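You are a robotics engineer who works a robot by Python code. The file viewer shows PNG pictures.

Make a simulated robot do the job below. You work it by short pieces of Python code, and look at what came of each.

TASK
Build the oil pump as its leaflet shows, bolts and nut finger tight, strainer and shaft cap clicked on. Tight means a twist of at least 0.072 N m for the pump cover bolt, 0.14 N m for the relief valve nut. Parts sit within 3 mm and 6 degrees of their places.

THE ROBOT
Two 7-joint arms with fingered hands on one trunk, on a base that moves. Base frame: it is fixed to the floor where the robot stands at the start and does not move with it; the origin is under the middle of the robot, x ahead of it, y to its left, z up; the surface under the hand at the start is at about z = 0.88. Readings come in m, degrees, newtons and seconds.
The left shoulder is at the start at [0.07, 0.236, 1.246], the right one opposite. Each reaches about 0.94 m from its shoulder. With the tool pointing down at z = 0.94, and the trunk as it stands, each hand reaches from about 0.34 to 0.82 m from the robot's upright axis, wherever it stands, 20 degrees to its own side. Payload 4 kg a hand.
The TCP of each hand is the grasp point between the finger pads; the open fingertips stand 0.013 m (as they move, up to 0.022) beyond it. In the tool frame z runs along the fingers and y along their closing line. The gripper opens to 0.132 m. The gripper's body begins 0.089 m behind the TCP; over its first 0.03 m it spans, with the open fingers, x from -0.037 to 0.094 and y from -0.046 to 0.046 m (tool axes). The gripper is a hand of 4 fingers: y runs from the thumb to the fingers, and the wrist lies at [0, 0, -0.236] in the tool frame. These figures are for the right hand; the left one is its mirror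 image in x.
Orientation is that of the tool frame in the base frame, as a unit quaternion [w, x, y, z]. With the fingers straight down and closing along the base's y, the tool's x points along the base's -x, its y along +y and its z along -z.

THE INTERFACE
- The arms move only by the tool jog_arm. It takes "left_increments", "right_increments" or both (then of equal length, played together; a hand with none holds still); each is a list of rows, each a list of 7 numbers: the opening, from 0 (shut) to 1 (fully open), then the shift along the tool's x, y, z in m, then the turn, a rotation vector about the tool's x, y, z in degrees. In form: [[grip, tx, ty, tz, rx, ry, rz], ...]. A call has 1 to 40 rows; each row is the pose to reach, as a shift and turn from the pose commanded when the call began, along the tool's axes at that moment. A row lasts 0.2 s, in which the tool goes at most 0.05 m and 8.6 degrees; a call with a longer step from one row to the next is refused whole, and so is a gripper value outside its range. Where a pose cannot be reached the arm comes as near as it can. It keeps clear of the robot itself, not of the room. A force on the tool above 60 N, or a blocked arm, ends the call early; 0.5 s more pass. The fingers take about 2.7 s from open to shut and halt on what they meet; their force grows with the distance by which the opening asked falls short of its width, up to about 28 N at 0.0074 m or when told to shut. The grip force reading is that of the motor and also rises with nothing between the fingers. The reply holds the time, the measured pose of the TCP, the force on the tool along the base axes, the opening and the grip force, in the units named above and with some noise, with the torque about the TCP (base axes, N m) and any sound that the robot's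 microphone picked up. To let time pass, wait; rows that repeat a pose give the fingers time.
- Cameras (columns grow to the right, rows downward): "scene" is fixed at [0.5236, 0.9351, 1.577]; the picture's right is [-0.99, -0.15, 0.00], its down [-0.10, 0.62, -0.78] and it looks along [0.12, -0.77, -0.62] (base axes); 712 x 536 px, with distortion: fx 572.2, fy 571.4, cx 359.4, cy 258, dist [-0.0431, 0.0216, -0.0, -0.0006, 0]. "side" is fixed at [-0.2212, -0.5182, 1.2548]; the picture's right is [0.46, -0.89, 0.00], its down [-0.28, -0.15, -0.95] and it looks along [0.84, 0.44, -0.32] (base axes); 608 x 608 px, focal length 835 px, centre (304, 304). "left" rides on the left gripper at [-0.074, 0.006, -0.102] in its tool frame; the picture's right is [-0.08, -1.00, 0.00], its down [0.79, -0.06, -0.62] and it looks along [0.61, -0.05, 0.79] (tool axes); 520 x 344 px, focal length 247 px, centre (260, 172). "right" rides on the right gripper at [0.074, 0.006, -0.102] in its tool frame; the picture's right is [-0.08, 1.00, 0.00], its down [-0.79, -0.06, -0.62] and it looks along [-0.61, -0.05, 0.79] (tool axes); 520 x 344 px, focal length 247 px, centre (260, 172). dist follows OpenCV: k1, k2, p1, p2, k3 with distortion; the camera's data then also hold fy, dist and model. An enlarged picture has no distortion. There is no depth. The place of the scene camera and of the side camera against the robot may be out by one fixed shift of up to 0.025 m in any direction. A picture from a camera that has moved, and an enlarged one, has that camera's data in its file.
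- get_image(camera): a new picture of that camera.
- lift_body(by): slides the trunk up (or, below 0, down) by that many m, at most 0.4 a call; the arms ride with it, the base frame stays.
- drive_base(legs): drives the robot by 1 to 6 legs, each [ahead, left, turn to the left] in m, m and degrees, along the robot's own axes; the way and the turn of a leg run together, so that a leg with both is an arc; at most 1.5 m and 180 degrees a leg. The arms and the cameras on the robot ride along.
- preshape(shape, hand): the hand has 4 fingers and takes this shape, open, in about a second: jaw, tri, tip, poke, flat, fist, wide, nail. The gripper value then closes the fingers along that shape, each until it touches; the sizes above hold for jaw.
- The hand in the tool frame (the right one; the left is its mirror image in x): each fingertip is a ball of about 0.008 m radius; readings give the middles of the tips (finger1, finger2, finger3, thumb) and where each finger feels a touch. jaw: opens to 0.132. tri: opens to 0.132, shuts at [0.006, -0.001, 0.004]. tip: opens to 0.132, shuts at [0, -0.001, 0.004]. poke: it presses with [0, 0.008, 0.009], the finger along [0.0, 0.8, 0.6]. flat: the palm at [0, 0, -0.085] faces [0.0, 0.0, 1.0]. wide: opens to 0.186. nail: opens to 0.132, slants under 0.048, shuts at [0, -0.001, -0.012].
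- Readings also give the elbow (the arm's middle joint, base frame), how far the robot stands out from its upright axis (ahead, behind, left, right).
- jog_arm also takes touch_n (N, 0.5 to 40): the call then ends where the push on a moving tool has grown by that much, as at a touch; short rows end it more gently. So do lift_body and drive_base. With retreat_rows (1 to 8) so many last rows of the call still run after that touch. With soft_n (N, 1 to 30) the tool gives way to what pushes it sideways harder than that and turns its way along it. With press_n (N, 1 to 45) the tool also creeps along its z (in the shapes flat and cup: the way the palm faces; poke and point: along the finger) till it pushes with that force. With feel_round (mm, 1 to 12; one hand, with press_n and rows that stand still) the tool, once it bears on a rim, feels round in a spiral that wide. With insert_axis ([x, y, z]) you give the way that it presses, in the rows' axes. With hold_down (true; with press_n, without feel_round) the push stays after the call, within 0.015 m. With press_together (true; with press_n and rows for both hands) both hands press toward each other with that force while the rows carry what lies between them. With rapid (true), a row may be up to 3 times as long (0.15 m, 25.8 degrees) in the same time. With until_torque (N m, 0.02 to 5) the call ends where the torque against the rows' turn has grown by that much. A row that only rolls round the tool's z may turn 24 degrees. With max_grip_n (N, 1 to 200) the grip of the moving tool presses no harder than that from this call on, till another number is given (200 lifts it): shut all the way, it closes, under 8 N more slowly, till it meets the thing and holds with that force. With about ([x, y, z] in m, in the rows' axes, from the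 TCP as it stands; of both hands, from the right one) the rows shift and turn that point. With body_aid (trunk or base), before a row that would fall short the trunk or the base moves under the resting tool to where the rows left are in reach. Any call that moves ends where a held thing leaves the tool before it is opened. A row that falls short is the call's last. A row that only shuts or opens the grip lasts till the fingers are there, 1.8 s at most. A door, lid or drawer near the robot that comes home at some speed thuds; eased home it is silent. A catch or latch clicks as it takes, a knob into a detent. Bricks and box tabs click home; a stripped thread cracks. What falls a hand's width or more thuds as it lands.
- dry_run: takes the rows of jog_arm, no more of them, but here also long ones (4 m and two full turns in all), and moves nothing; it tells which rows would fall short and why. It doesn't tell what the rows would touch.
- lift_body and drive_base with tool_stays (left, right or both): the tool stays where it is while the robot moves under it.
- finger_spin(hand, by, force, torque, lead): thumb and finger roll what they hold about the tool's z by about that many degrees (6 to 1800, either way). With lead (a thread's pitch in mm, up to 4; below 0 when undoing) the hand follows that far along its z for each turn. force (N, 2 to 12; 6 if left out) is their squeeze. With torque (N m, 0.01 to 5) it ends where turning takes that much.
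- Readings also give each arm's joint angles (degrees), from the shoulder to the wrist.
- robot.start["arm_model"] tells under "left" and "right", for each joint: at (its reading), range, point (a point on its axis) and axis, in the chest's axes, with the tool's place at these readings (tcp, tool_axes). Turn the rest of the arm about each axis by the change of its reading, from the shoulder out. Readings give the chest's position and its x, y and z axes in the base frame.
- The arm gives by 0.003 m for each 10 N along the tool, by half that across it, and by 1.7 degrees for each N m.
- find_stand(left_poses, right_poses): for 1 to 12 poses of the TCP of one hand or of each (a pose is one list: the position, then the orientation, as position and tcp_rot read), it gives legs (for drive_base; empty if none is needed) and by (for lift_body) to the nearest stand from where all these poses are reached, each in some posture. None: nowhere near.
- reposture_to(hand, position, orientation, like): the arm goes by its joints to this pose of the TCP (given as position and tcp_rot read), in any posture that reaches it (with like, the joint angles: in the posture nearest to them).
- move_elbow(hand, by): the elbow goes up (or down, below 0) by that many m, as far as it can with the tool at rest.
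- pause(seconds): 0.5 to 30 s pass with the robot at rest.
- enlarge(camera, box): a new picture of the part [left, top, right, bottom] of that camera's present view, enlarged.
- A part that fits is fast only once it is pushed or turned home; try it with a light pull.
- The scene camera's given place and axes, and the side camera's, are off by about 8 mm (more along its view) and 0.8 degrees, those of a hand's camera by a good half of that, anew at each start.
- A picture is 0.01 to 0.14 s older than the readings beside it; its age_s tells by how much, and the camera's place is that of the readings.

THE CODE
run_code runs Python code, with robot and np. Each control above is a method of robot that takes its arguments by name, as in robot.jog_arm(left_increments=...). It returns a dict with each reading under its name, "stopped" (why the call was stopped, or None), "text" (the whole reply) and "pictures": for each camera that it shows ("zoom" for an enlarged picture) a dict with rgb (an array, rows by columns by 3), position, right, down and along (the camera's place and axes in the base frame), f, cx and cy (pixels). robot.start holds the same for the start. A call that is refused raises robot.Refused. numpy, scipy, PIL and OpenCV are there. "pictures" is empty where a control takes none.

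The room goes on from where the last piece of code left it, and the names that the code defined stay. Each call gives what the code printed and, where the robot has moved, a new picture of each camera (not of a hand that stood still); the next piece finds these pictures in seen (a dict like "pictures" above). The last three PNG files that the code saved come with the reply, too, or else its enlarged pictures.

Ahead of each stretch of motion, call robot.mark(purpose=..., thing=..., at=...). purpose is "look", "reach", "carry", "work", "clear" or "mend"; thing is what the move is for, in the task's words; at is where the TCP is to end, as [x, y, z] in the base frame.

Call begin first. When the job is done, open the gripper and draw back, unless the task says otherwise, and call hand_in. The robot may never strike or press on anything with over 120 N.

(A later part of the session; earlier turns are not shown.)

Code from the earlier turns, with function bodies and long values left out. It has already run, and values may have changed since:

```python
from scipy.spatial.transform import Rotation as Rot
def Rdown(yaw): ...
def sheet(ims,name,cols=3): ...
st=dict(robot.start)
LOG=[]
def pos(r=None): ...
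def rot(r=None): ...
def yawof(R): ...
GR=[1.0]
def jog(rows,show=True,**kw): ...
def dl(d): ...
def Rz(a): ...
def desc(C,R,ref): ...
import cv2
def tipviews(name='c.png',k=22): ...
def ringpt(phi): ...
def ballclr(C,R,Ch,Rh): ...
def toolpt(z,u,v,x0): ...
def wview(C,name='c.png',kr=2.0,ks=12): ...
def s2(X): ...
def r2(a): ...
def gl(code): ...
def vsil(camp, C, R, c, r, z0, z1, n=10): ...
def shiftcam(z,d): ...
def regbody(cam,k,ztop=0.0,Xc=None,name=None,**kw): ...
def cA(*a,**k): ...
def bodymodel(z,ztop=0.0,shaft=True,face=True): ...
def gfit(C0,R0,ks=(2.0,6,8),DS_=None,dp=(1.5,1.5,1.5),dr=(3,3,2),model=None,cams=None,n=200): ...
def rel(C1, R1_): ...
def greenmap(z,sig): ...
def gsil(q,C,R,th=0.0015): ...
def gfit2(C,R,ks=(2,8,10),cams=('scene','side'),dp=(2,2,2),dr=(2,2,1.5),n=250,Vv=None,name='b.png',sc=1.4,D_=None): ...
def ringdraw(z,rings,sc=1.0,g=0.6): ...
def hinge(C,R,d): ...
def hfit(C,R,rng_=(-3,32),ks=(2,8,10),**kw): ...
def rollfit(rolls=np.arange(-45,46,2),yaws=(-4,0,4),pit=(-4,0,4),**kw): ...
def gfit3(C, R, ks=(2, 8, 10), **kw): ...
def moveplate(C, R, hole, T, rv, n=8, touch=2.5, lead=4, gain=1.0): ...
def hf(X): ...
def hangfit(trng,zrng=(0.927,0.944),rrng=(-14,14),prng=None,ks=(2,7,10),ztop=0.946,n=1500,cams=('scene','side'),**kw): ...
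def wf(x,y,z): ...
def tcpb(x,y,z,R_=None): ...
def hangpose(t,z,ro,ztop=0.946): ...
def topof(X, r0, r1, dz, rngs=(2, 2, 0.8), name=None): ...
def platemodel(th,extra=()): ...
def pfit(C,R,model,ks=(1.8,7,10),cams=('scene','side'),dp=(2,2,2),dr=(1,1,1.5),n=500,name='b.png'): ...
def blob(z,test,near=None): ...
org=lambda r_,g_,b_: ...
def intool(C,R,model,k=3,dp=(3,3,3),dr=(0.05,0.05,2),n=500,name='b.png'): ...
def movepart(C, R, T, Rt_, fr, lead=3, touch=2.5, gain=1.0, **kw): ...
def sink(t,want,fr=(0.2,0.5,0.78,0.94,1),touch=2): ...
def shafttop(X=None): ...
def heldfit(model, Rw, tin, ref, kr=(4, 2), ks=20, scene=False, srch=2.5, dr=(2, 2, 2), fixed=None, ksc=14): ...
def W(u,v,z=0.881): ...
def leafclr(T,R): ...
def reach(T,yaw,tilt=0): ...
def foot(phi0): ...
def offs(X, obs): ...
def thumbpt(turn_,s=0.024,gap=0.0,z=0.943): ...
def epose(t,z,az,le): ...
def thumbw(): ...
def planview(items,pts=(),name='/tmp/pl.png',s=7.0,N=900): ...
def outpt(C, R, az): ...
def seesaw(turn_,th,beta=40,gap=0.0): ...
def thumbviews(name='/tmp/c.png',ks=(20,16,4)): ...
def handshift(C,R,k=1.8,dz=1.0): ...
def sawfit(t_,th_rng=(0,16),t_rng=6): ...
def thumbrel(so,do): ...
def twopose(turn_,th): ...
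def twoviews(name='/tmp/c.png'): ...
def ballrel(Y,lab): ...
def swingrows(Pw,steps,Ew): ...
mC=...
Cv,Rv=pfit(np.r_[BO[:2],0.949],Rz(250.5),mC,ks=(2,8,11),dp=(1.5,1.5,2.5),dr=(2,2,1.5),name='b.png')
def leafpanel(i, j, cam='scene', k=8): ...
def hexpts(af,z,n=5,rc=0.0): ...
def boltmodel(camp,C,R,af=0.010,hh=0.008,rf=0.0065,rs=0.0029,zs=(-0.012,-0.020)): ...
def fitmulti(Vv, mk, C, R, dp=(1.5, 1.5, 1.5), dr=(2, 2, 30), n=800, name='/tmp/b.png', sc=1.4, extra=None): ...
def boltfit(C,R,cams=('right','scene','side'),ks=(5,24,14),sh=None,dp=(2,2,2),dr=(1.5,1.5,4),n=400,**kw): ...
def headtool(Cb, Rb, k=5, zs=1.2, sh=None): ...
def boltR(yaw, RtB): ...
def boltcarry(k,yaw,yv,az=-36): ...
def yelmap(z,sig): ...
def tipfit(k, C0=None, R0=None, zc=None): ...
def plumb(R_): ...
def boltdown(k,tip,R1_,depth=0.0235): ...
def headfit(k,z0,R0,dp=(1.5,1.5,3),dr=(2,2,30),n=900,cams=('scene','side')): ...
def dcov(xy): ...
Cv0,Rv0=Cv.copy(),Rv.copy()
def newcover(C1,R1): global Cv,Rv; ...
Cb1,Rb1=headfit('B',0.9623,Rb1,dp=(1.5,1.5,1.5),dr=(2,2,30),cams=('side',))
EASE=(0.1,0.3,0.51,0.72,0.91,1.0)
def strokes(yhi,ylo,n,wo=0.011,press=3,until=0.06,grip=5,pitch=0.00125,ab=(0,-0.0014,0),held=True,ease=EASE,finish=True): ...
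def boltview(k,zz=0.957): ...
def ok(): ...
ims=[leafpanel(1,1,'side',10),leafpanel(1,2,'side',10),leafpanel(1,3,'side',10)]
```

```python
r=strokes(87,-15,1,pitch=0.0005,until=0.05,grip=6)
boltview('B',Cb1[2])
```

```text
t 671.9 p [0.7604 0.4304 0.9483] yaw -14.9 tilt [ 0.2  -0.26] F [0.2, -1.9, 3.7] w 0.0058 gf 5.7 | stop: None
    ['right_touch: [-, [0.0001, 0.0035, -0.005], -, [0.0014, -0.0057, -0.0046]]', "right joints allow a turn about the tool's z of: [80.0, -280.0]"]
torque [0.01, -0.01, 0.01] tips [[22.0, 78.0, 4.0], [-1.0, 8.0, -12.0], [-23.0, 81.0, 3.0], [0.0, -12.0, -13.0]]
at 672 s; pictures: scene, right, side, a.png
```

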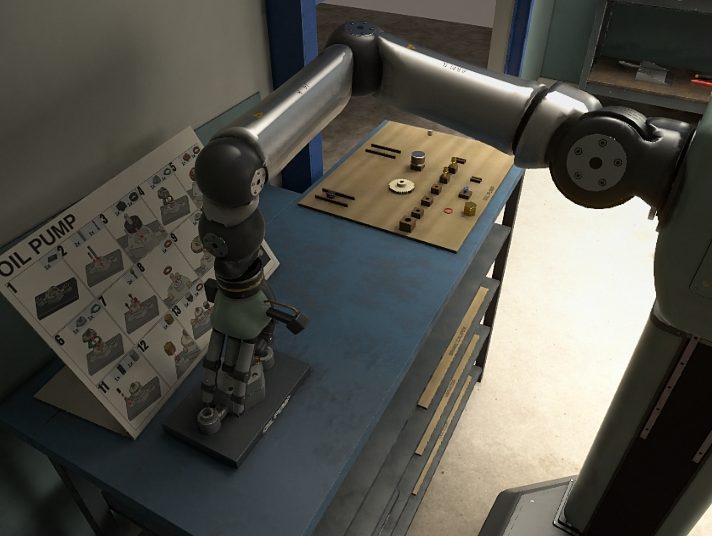

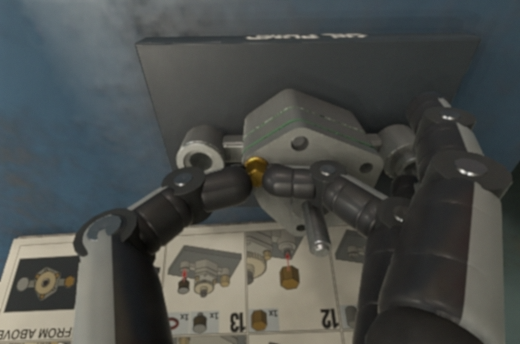

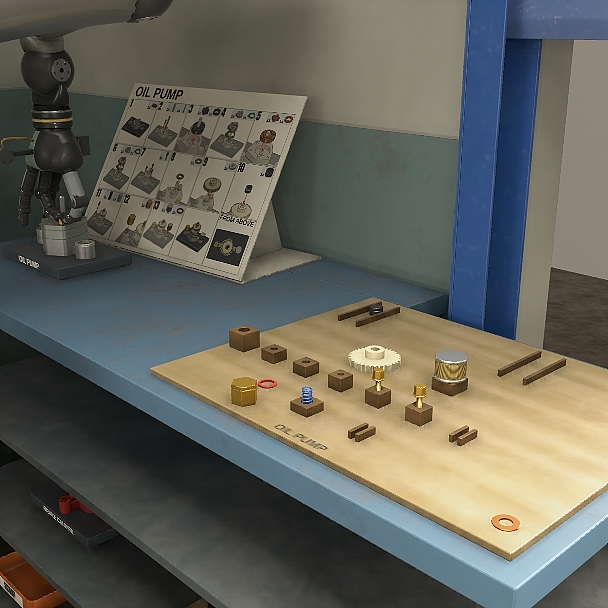

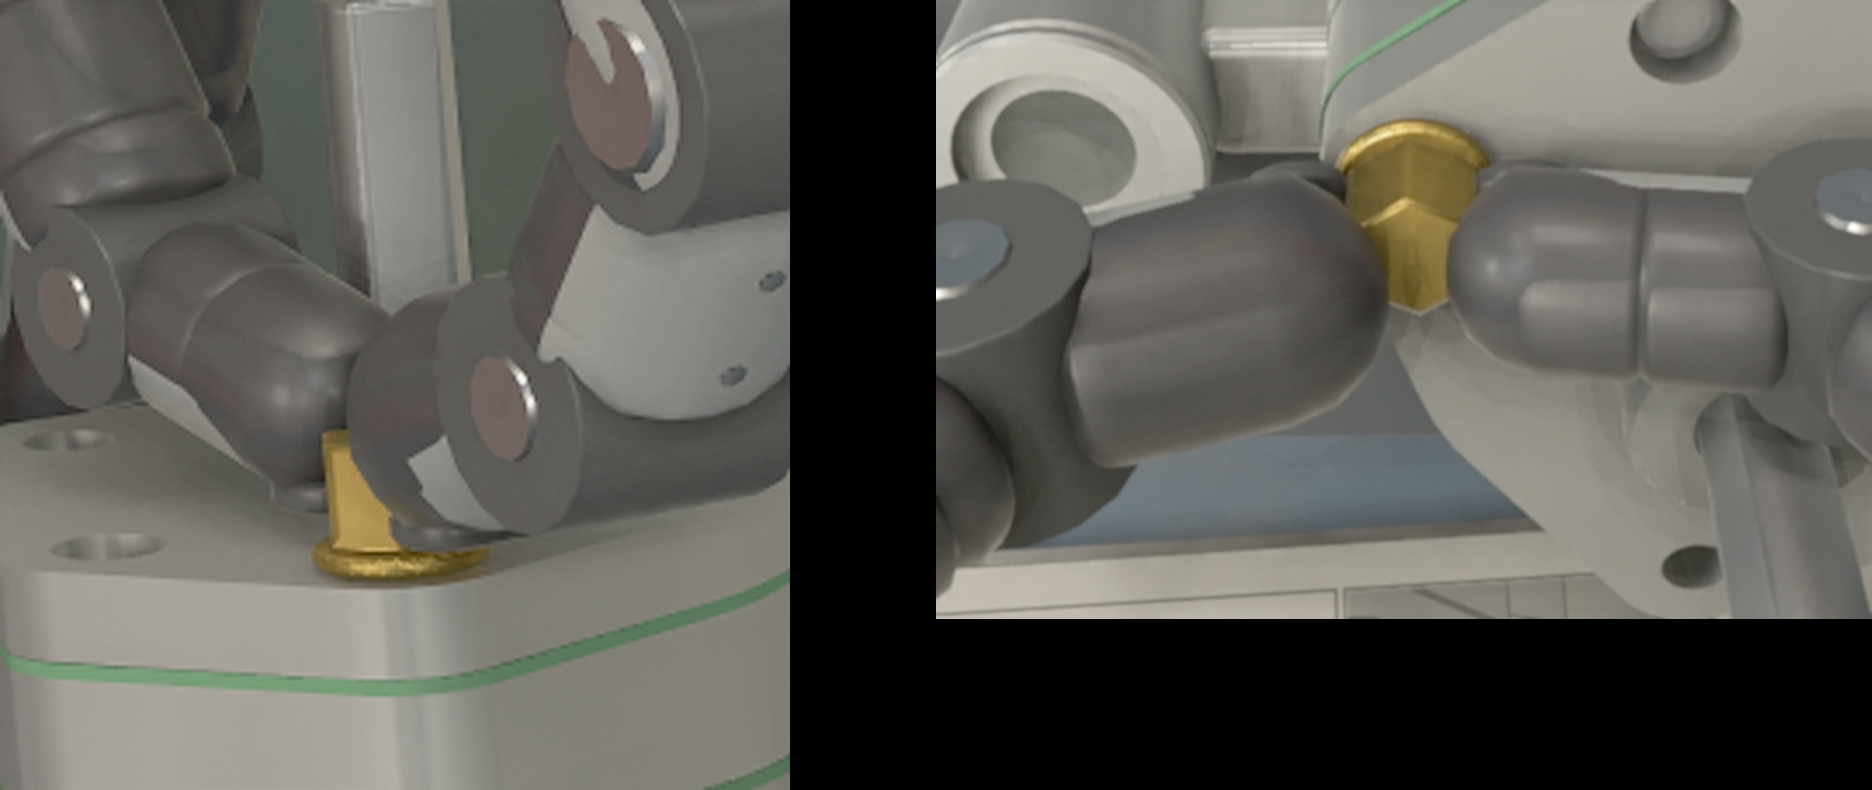

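```python
print([ (e['time_s'],e['right_grip_force'],e['right_fingertips'][2]) for e in LOG if e['right_shape']=='tri' and e['right_grip_force']>8][:3])
def regrip(yhi,grip,wo=0.011,press=3,ab=(0,-0.0014,0)):
    y0=yawof(rot());y0+=360*round((yhi-50-y0)/360);m=yhi-y0;fr=EASE if m>75 else (0.2,0.5,0.8,1)
    rows=[[wo/0.132,0,0,0,0,0,0]]+[[wo/0.132,0,0,0,0,0,float(-m*f)] for f in fr]+[[0,0,0,0,0,0,float(-m)]]*3
    r=jog(rows,press_n=press,max_grip_n=grip,about=list(ab));print('torque',st['right_ft_torque'],'tips',(np.array(st['right_fingertips'])*1e3).round(0).tolist());return r
r=regrip(86,10)
boltview('B',Cb1[2])
```

```text
[(375.0, 13.9, [-0.0235, 0.0912, -0.0031]), (376.6, 14.1, [-0.0227, 0.0844, 0.0015]), (380.3, 13.9, [-0.0227, 0.0844, 0.0015])]
t 675.3 p [0.7591 0.4304 0.9455] yaw 85.9 tilt [0. 0.] F [-2.3, -0.4, 3.2] w 0.0083 gf 9.9 | stop: None
    ['left_mean force: [0.23, 0.48, -0.22]', 'right_mean force: [-0.72, 0.35, 3.62]', 'right_touch: [-, [-0.0001, 0.0045, -0.0096], -, [0.0014, -0.007, -0.0096]]', "right joints allow a turn about the tool's z of: [180.0, -180.0]"]
torque [0.02, -0.03, 0.0] tips [[23.0, 83.0, 3.0], [0.0, 10.0, -12.0], [-23.0, 80.0, 3.0], [-0.0, -14.0, -13.0]]
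at 675 s; pictures: scene, right, side, a.png
```

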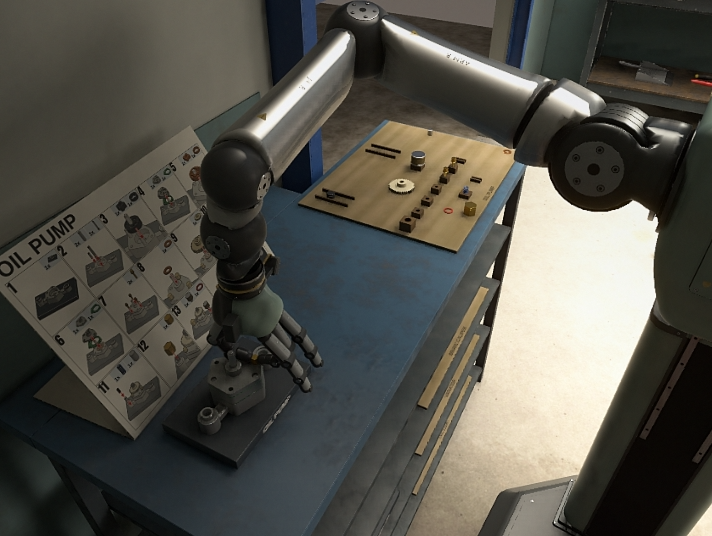

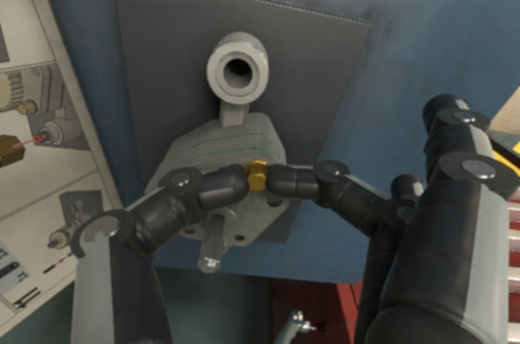

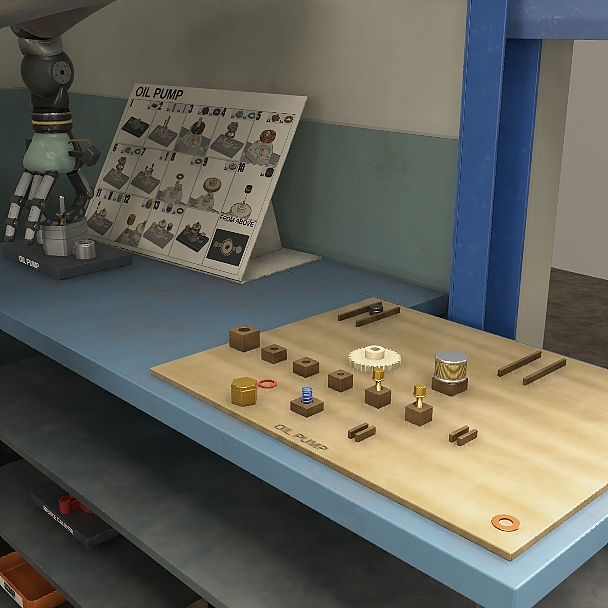

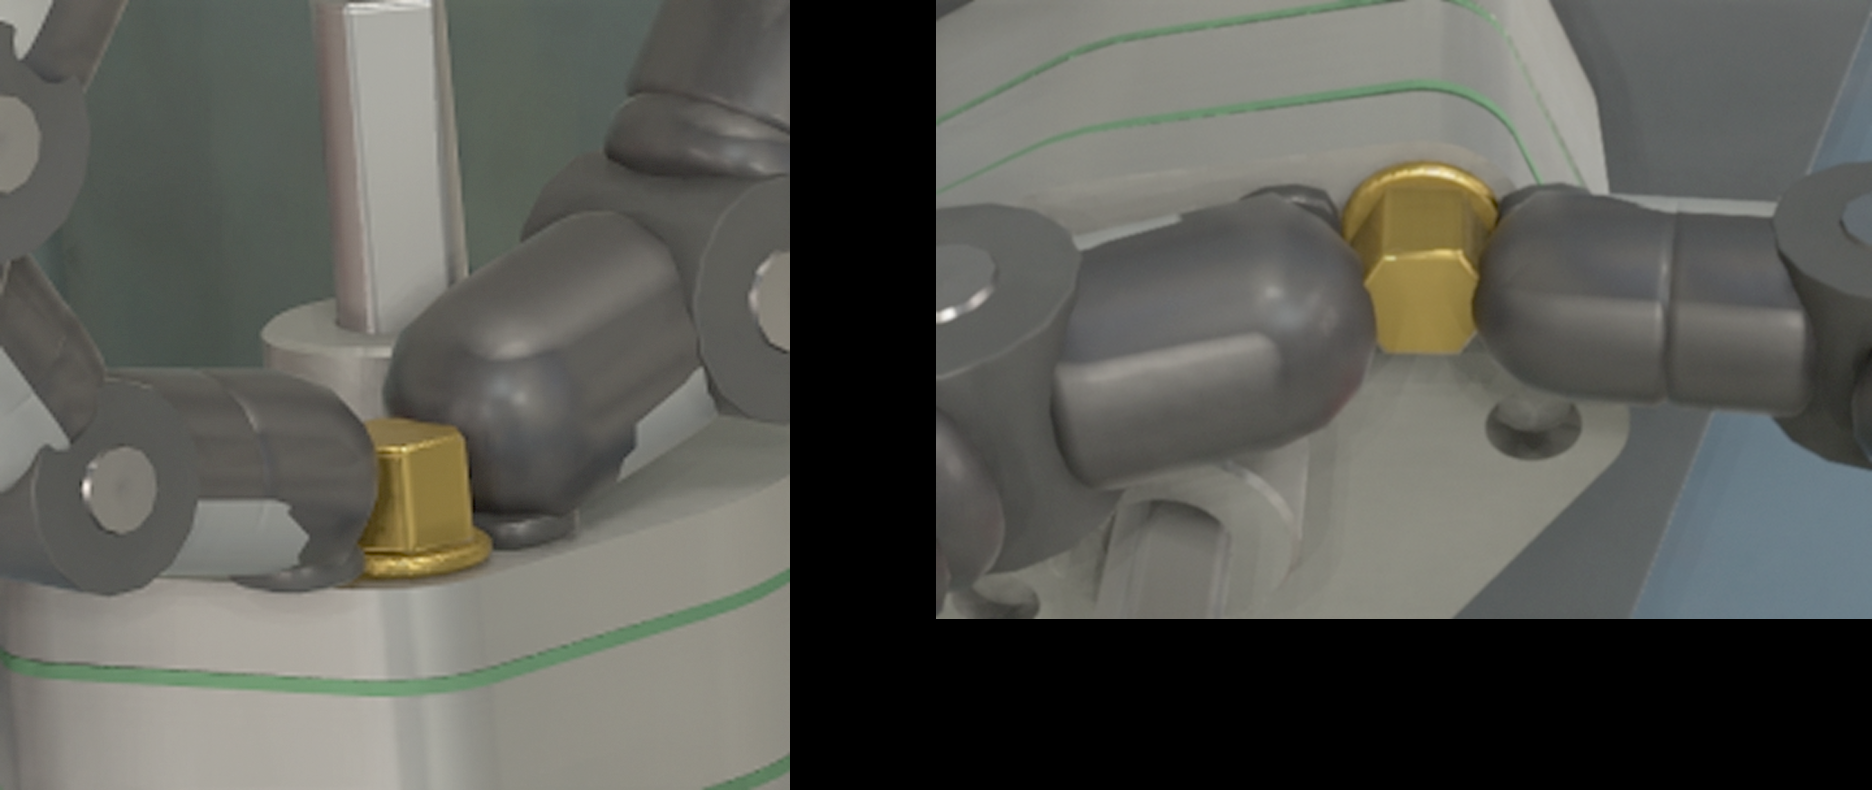

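```python
def tighten(deg,until,step=6,lift=0.0008,ab=(0,-0.0014,0),**kw):
    n=int(np.ceil(deg/step));rows=[[0,0,0,-lift*min(1,i/2),0,0,float(deg*i/n)] for i in range(1,n+1)]
    r=jog(rows,until_torque=until,about=list(ab),**kw);print('torque',st['right_ft_torque'],'tips',(np.array(st['right_fingertips'])*1e3).round(0).tolist());return r
r=tighten(96,0.10)
boltview('B',Cb1[2])
```

```text
t 678.9 p [0.7669 0.4269 0.9451] yaw -0.5 tilt [0.23 0.23] F [4.3, -7.0, -0.4] w 0.0001 gf 9.9 | stop: stopped in row 16 (right hand): the torque grew by the amount asked; the commanded pose is now the measured one
    ["right joints allow a turn about the tool's z of: [90.0, -270.0]", 'stopped in row 16 (right hand): the torque grew by the amount asked; the commanded pose is now the measured one']
torque [0.48, -0.21, 0.46] tips [[23.0, 77.0, 3.0], [0.0, 4.0, -13.0], [-22.0, 77.0, 4.0], [1.0, -9.0, -14.0]]
at 680 s; pictures: scene, right, side, a.png
```

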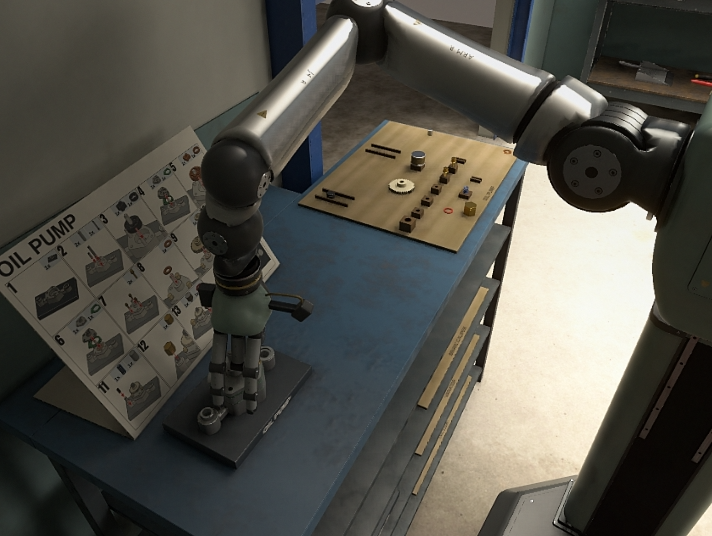

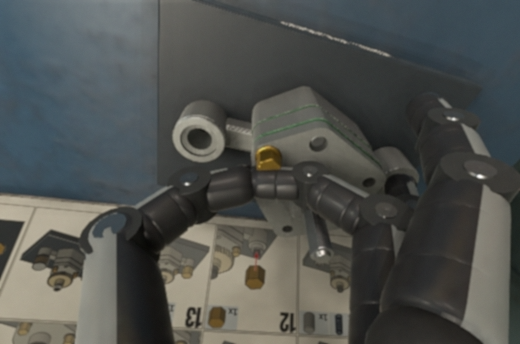

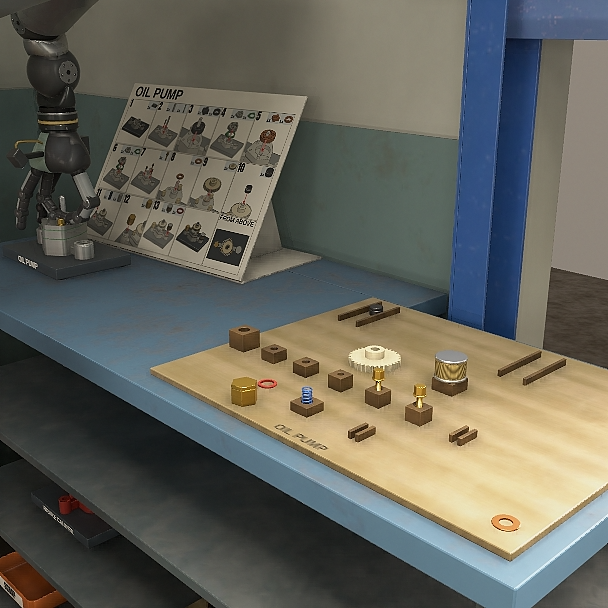

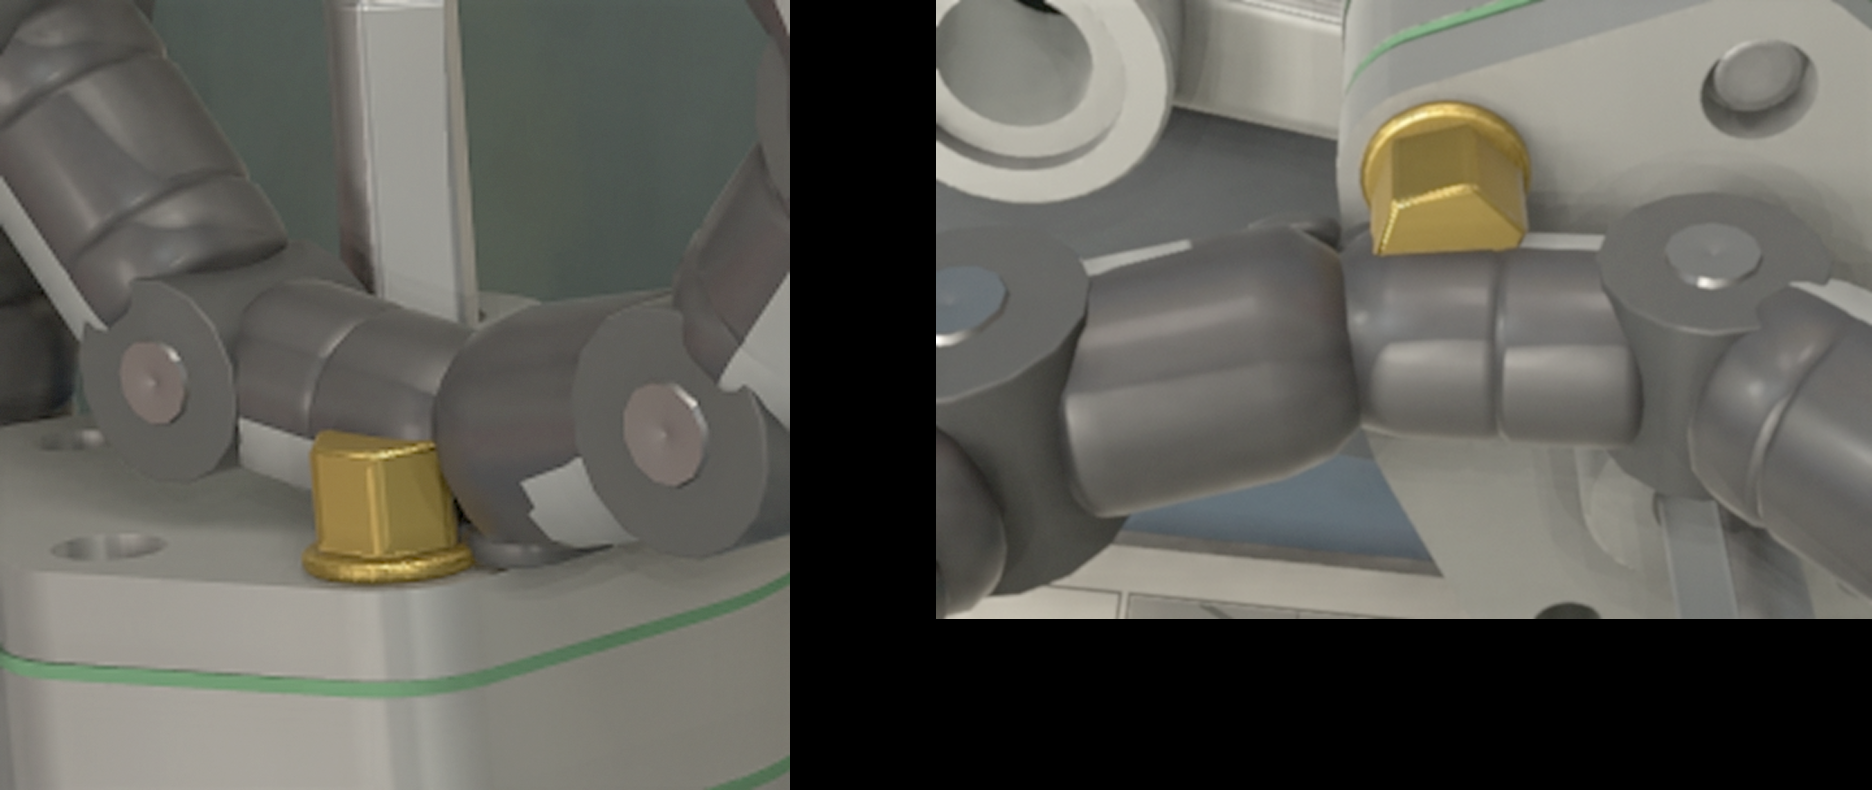

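```python
robot.mark(purpose='mend',thing='pump cover bolt',at=[0.761,0.429,0.959])
g=0.017/0.132;GR[0]=g
p0=pos();R0=rot();T=np.array([0.761,0.429,0.9595]);R1=Rdown(36.6);rv=np.degrees(Rot.from_matrix(R0.T@R1).as_rotvec());d=T-p0
rows=[[g,0,0,-0.001,0,0,0],[g,0,0,-0.005,0,0,0],[g]+dl([0,0,0.011])+list(rv*0.15)]+[[g]+dl(np.r_[d[:2]*f,d[2]])+[float(v) for v in rv*(0.15+0.85*f)] for f in (0.25,0.5,0.75,1)]
r=jog([[float(v) for v in q] for q in rows])
C1,R1=pfit(Cv,Rv,mC,dp=(3,3,1),dr=(0.5,0.5,4),n=700,name=None);desc(C1,R1,Cv0);newcover(C1,R1)
Cb1,Rb1=headfit('B',0.9587,Rz(6),dp=(1.5,1.5,1.),dr=(2,2,30),cams=('side',))
t=headtool(Cb1,Rb1);boltview('B',0.96)
```

```text
t 684.2 p [0.7606 0.4299 0.9586] yaw 36.0 tilt [-0.37 -0.36] F [0.5, -0.1, -0.5] w 0.0162 gf 0.1 | stop: None
    ["right joints allow a turn about the tool's z of: [130.0, -230.0]"]
at [-0.1   0.67  0.02] lean 0.0 toward 118 turn 248.3
at [0.2  1.26 9.31] lean 3.6 toward -122 turn 13.6
head in tool [-0.12  0.45 -0.43] shift [ 1.4  0.4 -1. ]
at 684 s; pictures: scene, right, side, b.png, a.png
```

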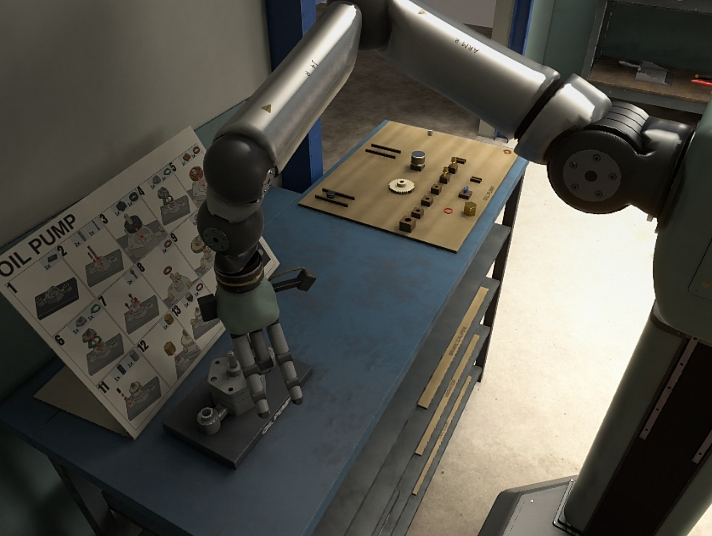

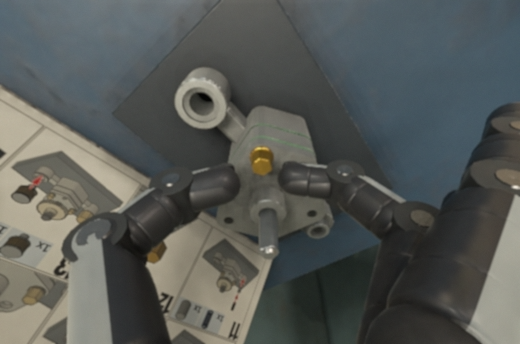

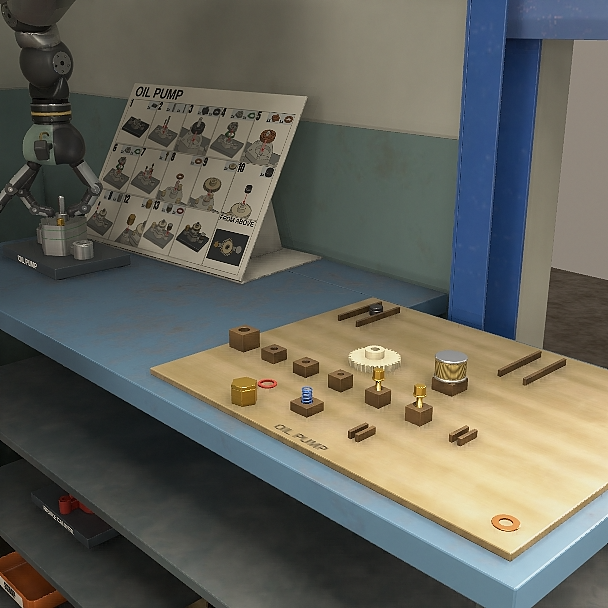

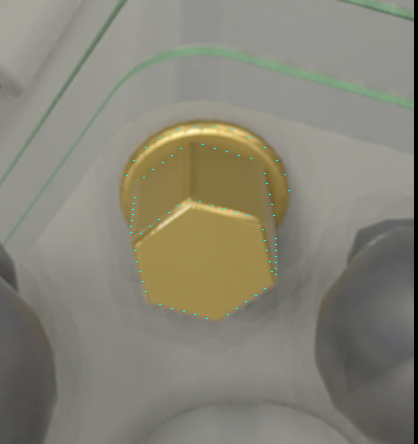

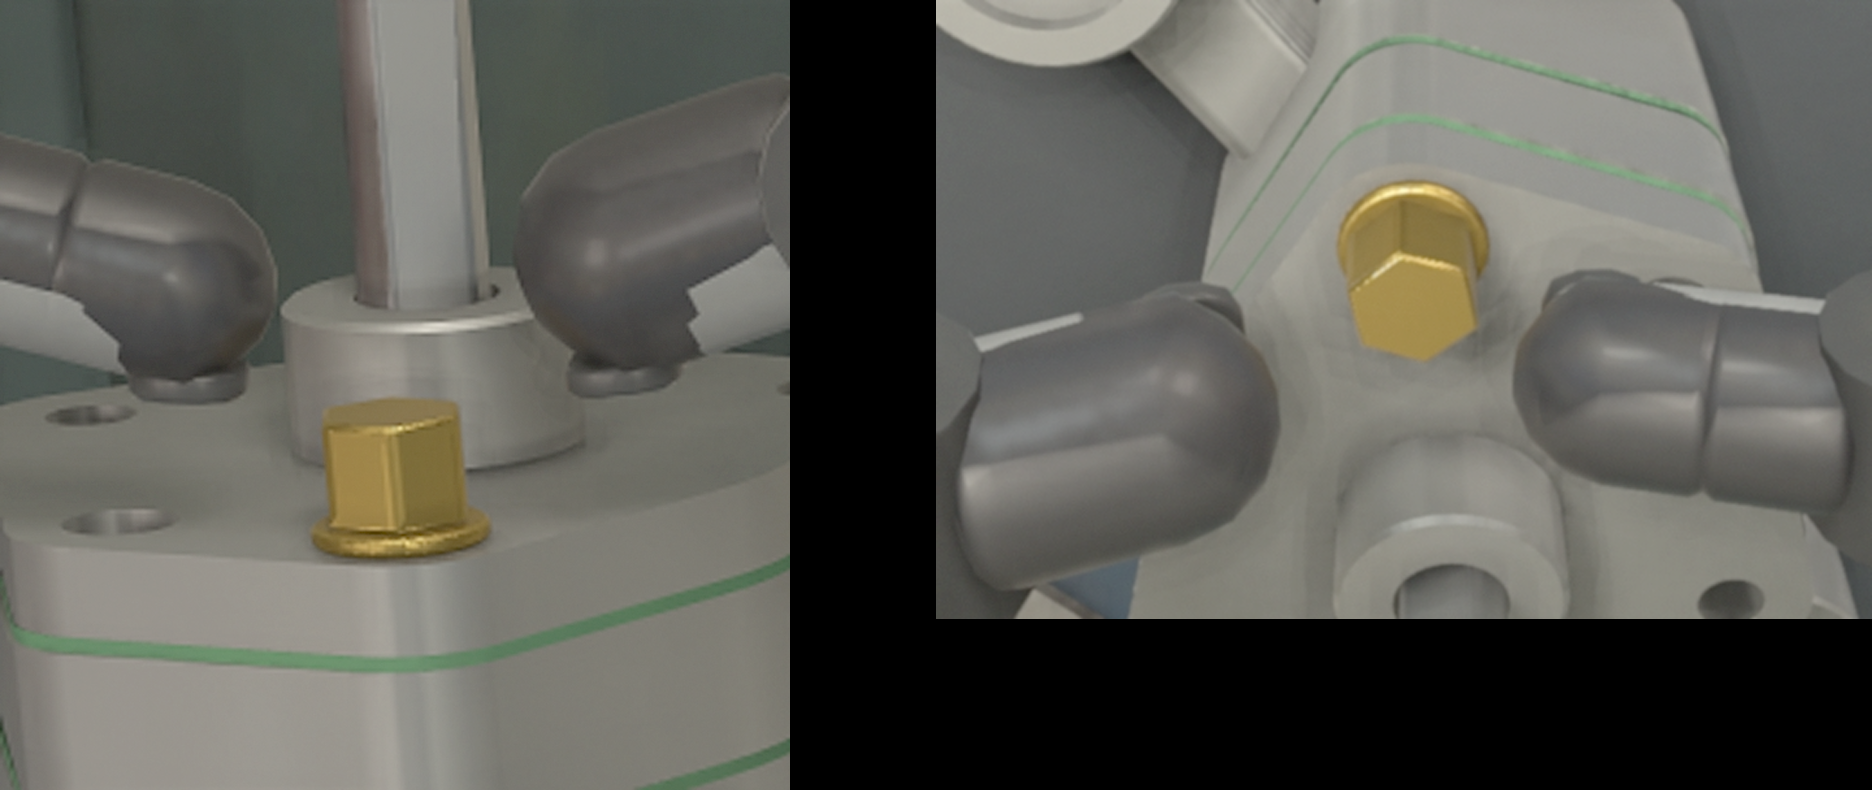

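```python
def place(t,want,yaw,fr=(0.25,0.6,0.88,1),w=None,touch=None):
    Ch_=pos()+rot()@t;R1=Rdown(yaw);T=Ch_-R1@np.array(want)*1e-3;R0=rot();rv=np.degrees(Rot.from_matrix(R0.T@R1).as_rotvec());d=T-pos()
    g=GR[0] if w is None else w/0.132;m=max(2,int(np.ceil(np.linalg.norm(rv)/8.4)));fr=[0]*max(0,m-2)+list(fr)
    rows=[[g]+dl(np.r_[d[:2]*min(1,i/m),d[2]*f])+[float(v) for v in rv*min(1,i/m)] for i,f in enumerate(fr,1)]
    return jog(rows,**(dict(touch_n=touch) if touch else {}))
robot.mark(purpose='reach',thing='pump cover bolt',at=[0.760,0.430,0.952])
r=place(t,(0,-1.4,-6.2),44)
t=headtool(Cb1,Rb1)
if abs(t[0])<0.0018 and abs(t[1]+0.0014)<0.002 and abs(t[2]+0.0062)<0.0013:
    r=jog([[0,0,0,0,0,0,0]]*3,press_n=4,max_grip_n=12)
    print(st['right_ft_torque'],st['right_fingertips'])
boltview('B',0.96)
```

```text
t 685.3 p [0.7588 0.4299 0.9534] yaw 43.7 tilt [0.17 0.19] F [0.4, 0.3, -0.4] w 0.0162 gf 0.0 | stop: None
    ["right joints allow a turn about the tool's z of: [140.0, -230.0]"]
head in tool [-0.18 -0.54 -5.78] shift [ 2.5  1.2 -1.1]
t 687.6 p [0.7592 0.4313 0.953 ] yaw 43.7 tilt [0.17 0.19] F [1.7, 0.1, 4.2] w 0.0 gf 11.6 | stop: None
    ['left_mean force: [0.0, -0.13, -0.03]', 'right_mean force: [-0.06, -0.26, 2.9]', "right joints allow a turn about the tool's z of: [140.0, -230.0]"]
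[0.02, 0.03, -0.02] [[0.0235, 0.0868, -0.0002], [-0.0002, 0.0025, -0.0129], [-0.0226, 0.0848, 0.0007], [0.0002, -0.0059, -0.0157]]
at 688 s; pictures: scene, right, side, b.png, a.png
```

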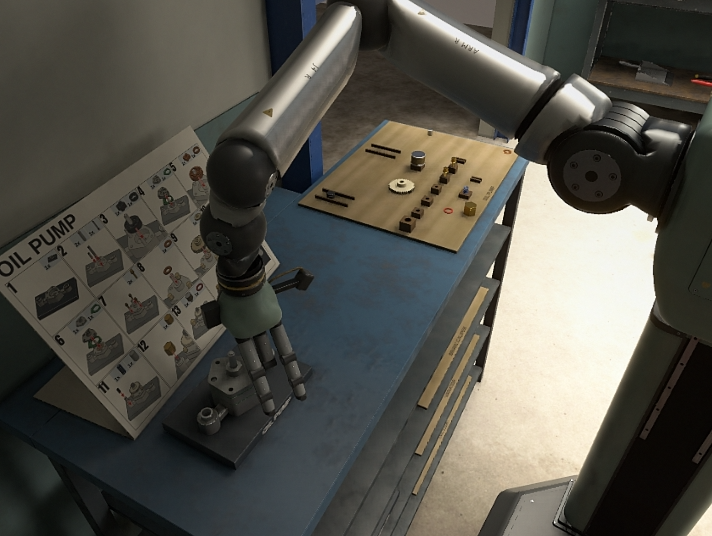

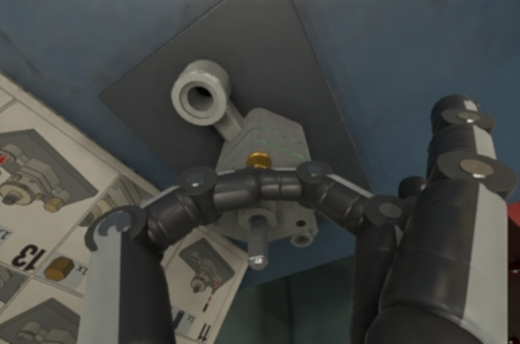

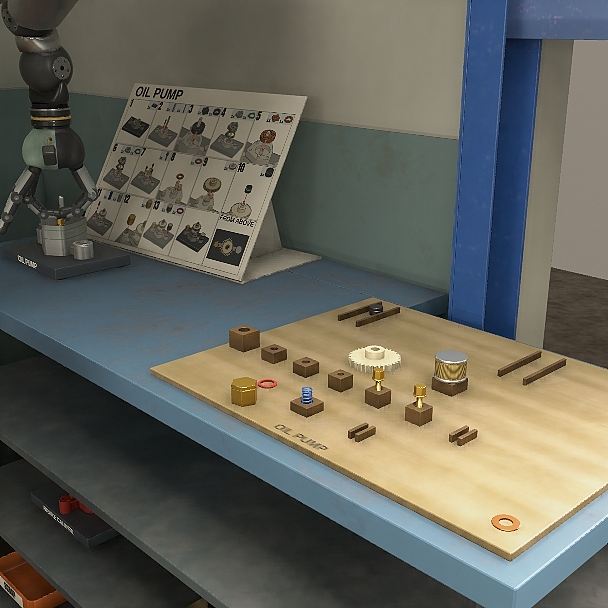

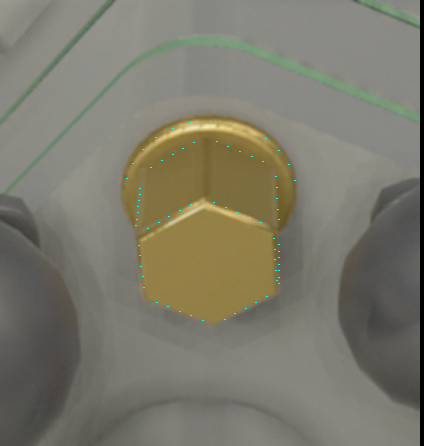

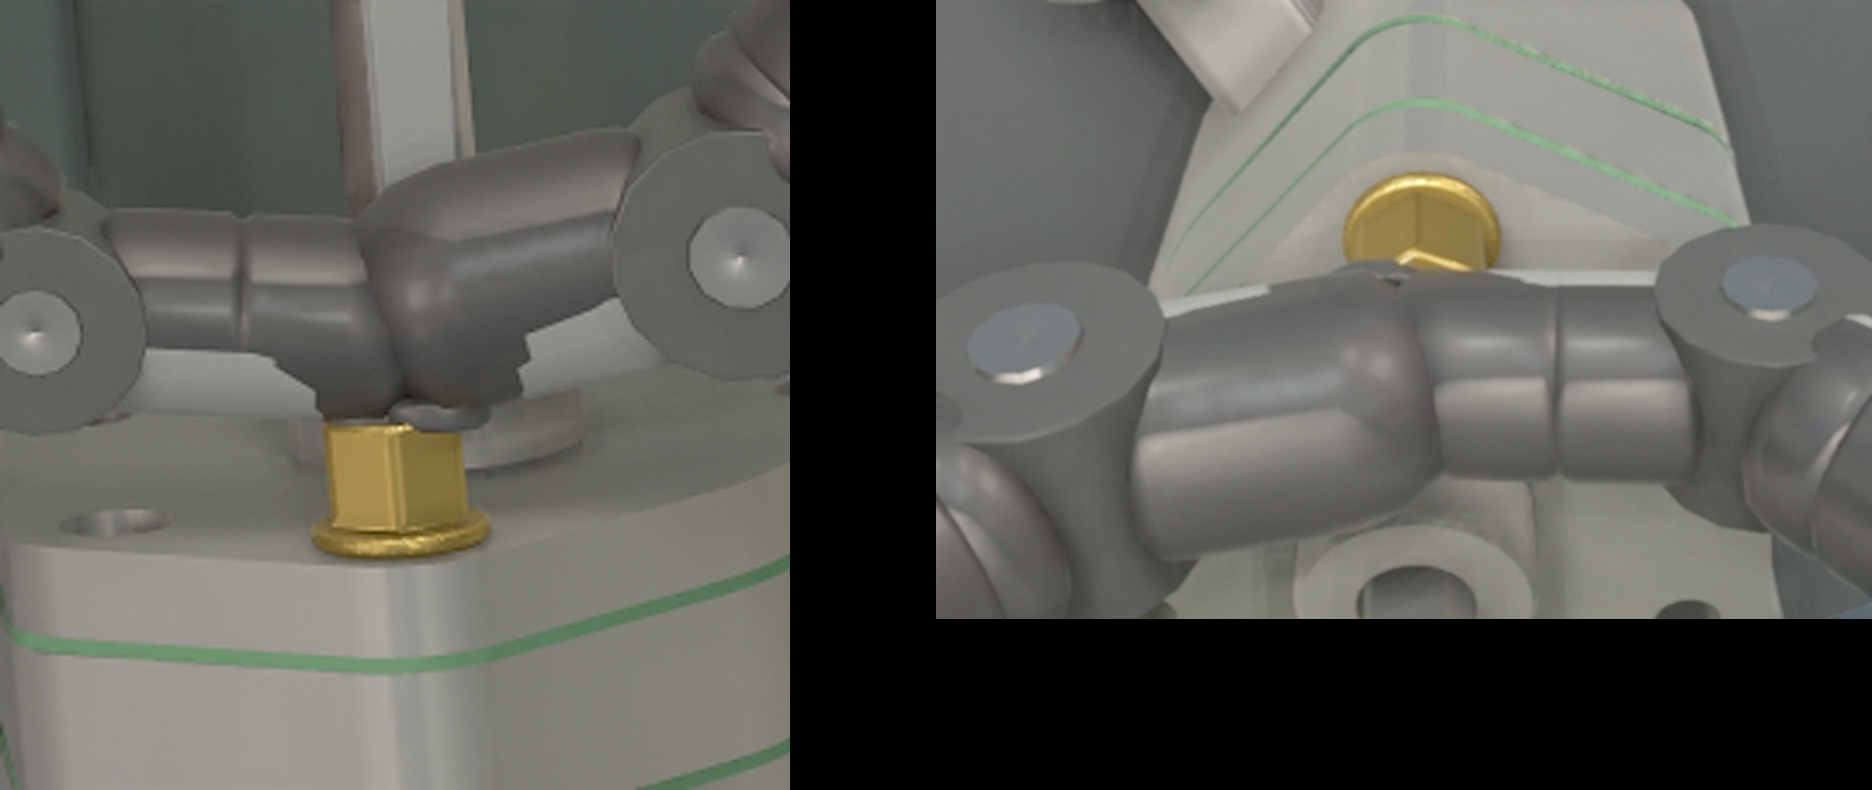

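```python
robot.mark(purpose='mend',thing='pump cover bolt',at=[0.760,0.430,0.950])
g=0.016/0.132;GR[0]=g
r=jog([[g,0,0,0,0,0,0],[g,0,0,0.001,0,0,0],[g,0,0,0.002,0,0,0]])
t=headtool(Cb1,Rb1)
if abs(t[2]+0.009)>0.0008 or abs(t[0])>0.001 or abs(t[1]+0.0014)>0.0012:
    r=place(t,(0,-1.4,-9.0),44,fr=(0.6,1));t=headtool(Cb1,Rb1)
if abs(t[0])<0.0018 and abs(t[1]+0.0014)<0.002 and abs(t[2]+0.009)<0.0013:
    r=jog([[0,0,0,0,0,0,0]]*2,press_n=5,max_grip_n=7)
    print(st['right_ft_torque'],st['right_fingertips'])
boltview('B',0.96)
```

```text
t 689.6 p [0.7601 0.4299 0.9478] yaw 43.7 tilt [0.17 0.19] F [-0.5, -0.4, 0.0] w 0.0146 gf 0.1 | stop: None
    ["right joints allow a turn about the tool's z of: [140.0, -230.0]"]
head in tool [  0.93   0.39 -11.26] shift [ 2.7  1.3 -1. ]
t 690.2 p [0.7572 0.4301 0.9491] yaw 44.3 tilt [0.11 0.04] F [0.4, -0.1, -0.2] w 0.0146 gf 0.1 | stop: None
    ["right joints allow a turn about the tool's z of: [140.0, -230.0]"]
head in tool [-0.96 -1.   -9.79] shift [ 3.2  0.7 -0.8]
t 692.5 p [0.7566 0.4295 0.9455] yaw 44.3 tilt [0. 0.] F [-2.5, 1.0, -0.2] w 0.0025 gf 7.0 | stop: None
    ['left_mean force: [0.29, -0.12, 0.17]', 'right_mean force: [-1.35, 1.41, 2.78]', 'right_touch: [-, [0.0002, 0.0044, -0.0113], -, [0.0007, -0.0058, -0.0138]]', "right joints allow a turn about the tool's z of: [140.0, -230.0]"]
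[0.02, 0.05, -0.03] [[0.0232, 0.0873, -0.0006], [-0.0003, 0.0063, -0.0119], [-0.0228, 0.0869, 0.0005], [-0.0008, -0.0111, -0.0134]]
at 693 s; pictures: scene, right, side, b.png, a.png
```

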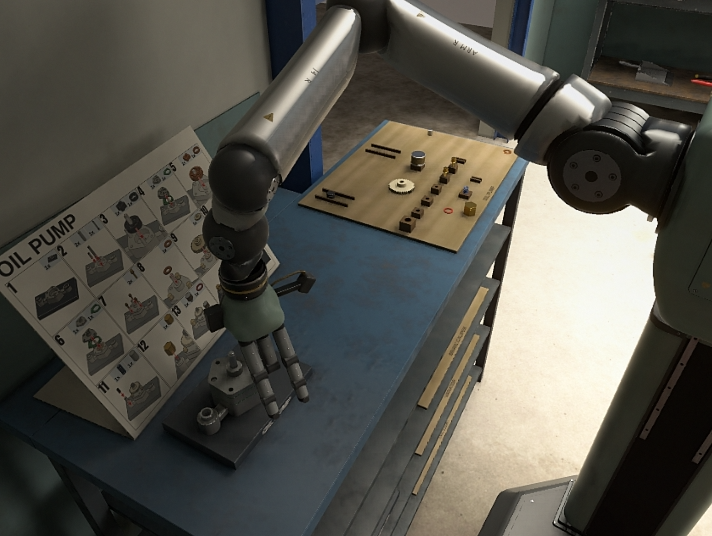

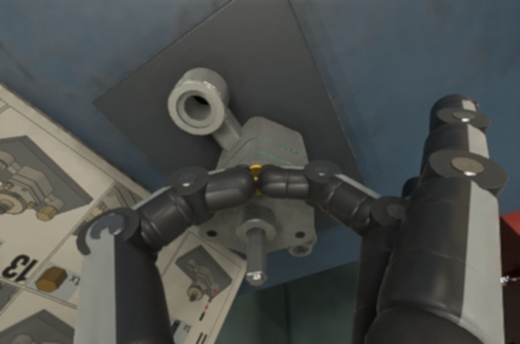

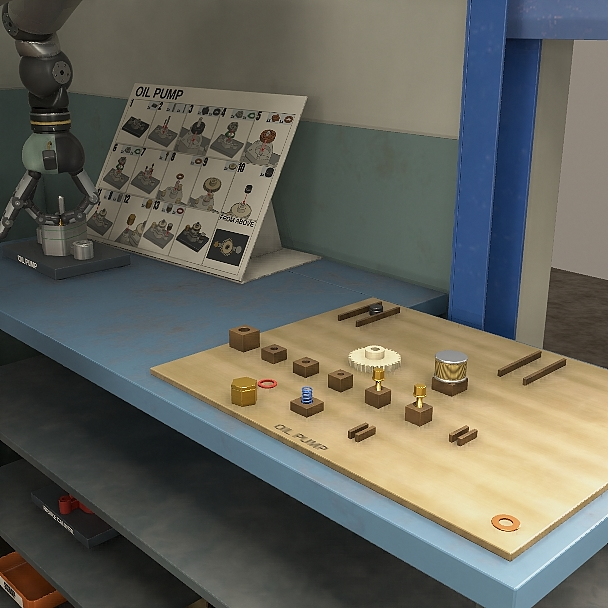

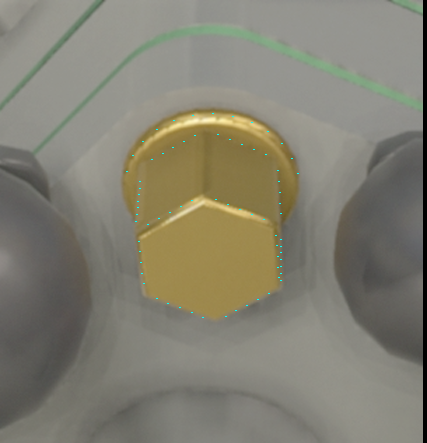

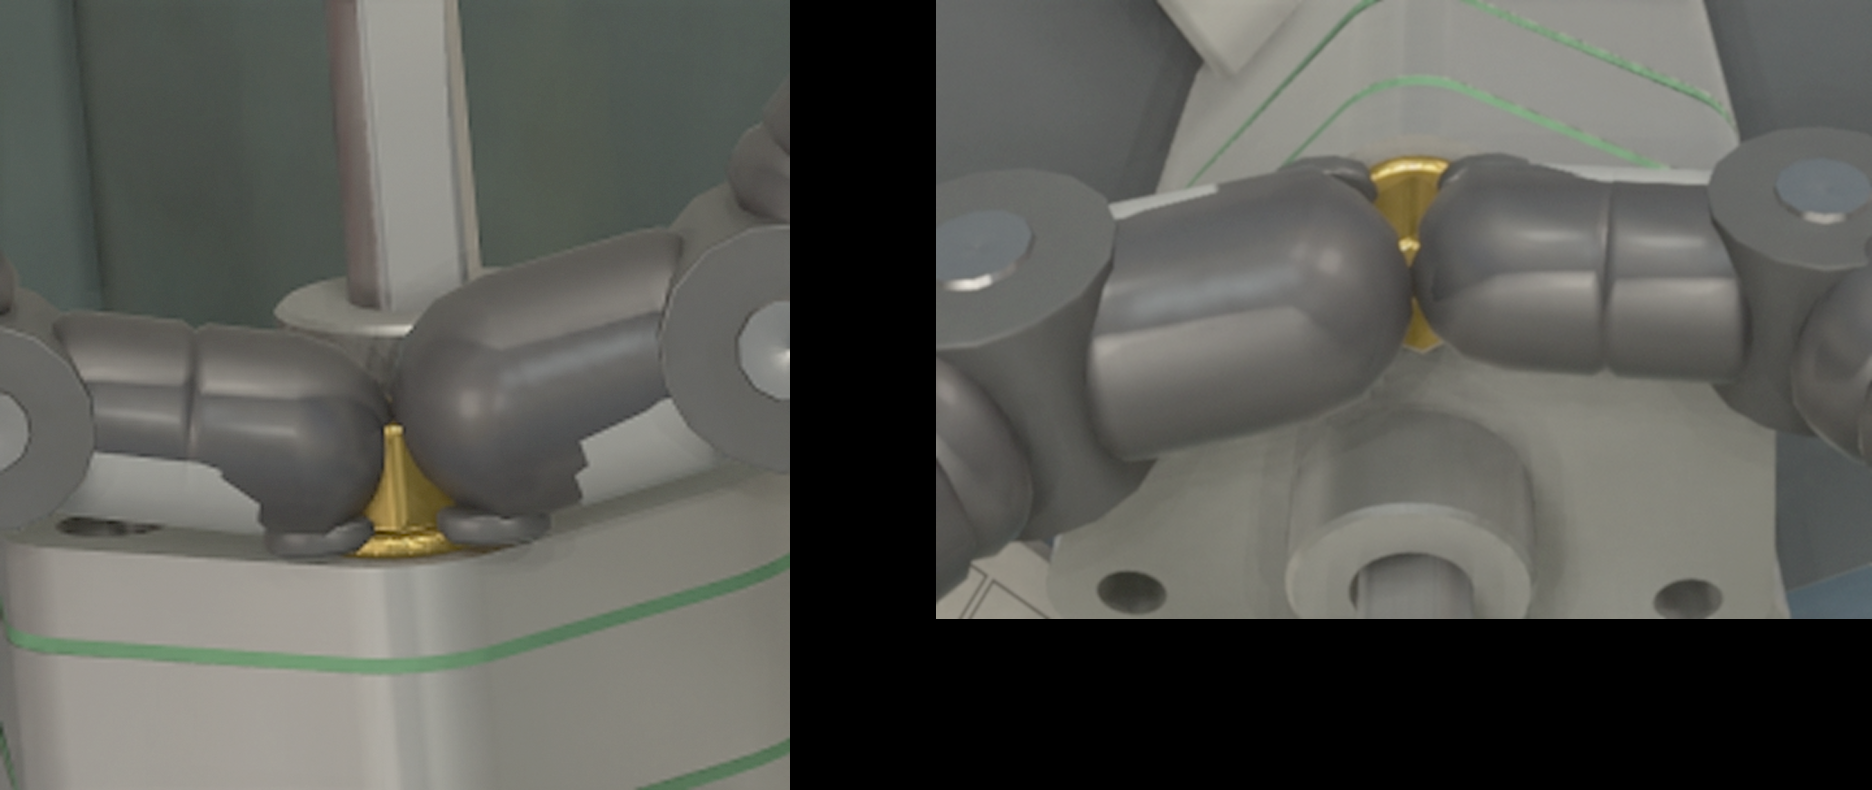

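```python
g=0.012/0.132;GR[0]=g
r=jog([[g,0,0,-0.001,0,0,0],[g,-0.0005,0,-0.004,0,0,0],[g,-0.001,0,-0.0065,0,0,0]])
t=headtool(Cb1,Rb1);boltview('B',0.96)
```

```text
t 694.2 p [0.7568 0.4312 0.9537] yaw 44.3 tilt [0.11 0.04] F [-0.4, 0.2, -0.3] w 0.0118 gf 0.1 | stop: None
    ["right joints allow a turn about the tool's z of: [140.0, -230.0]"]
head in tool [-1.27 -3.08 -5.73] shift [ 1.9  0.9 -1.4]
at 694 s; pictures: scene, right, side, b.png, a.png
```

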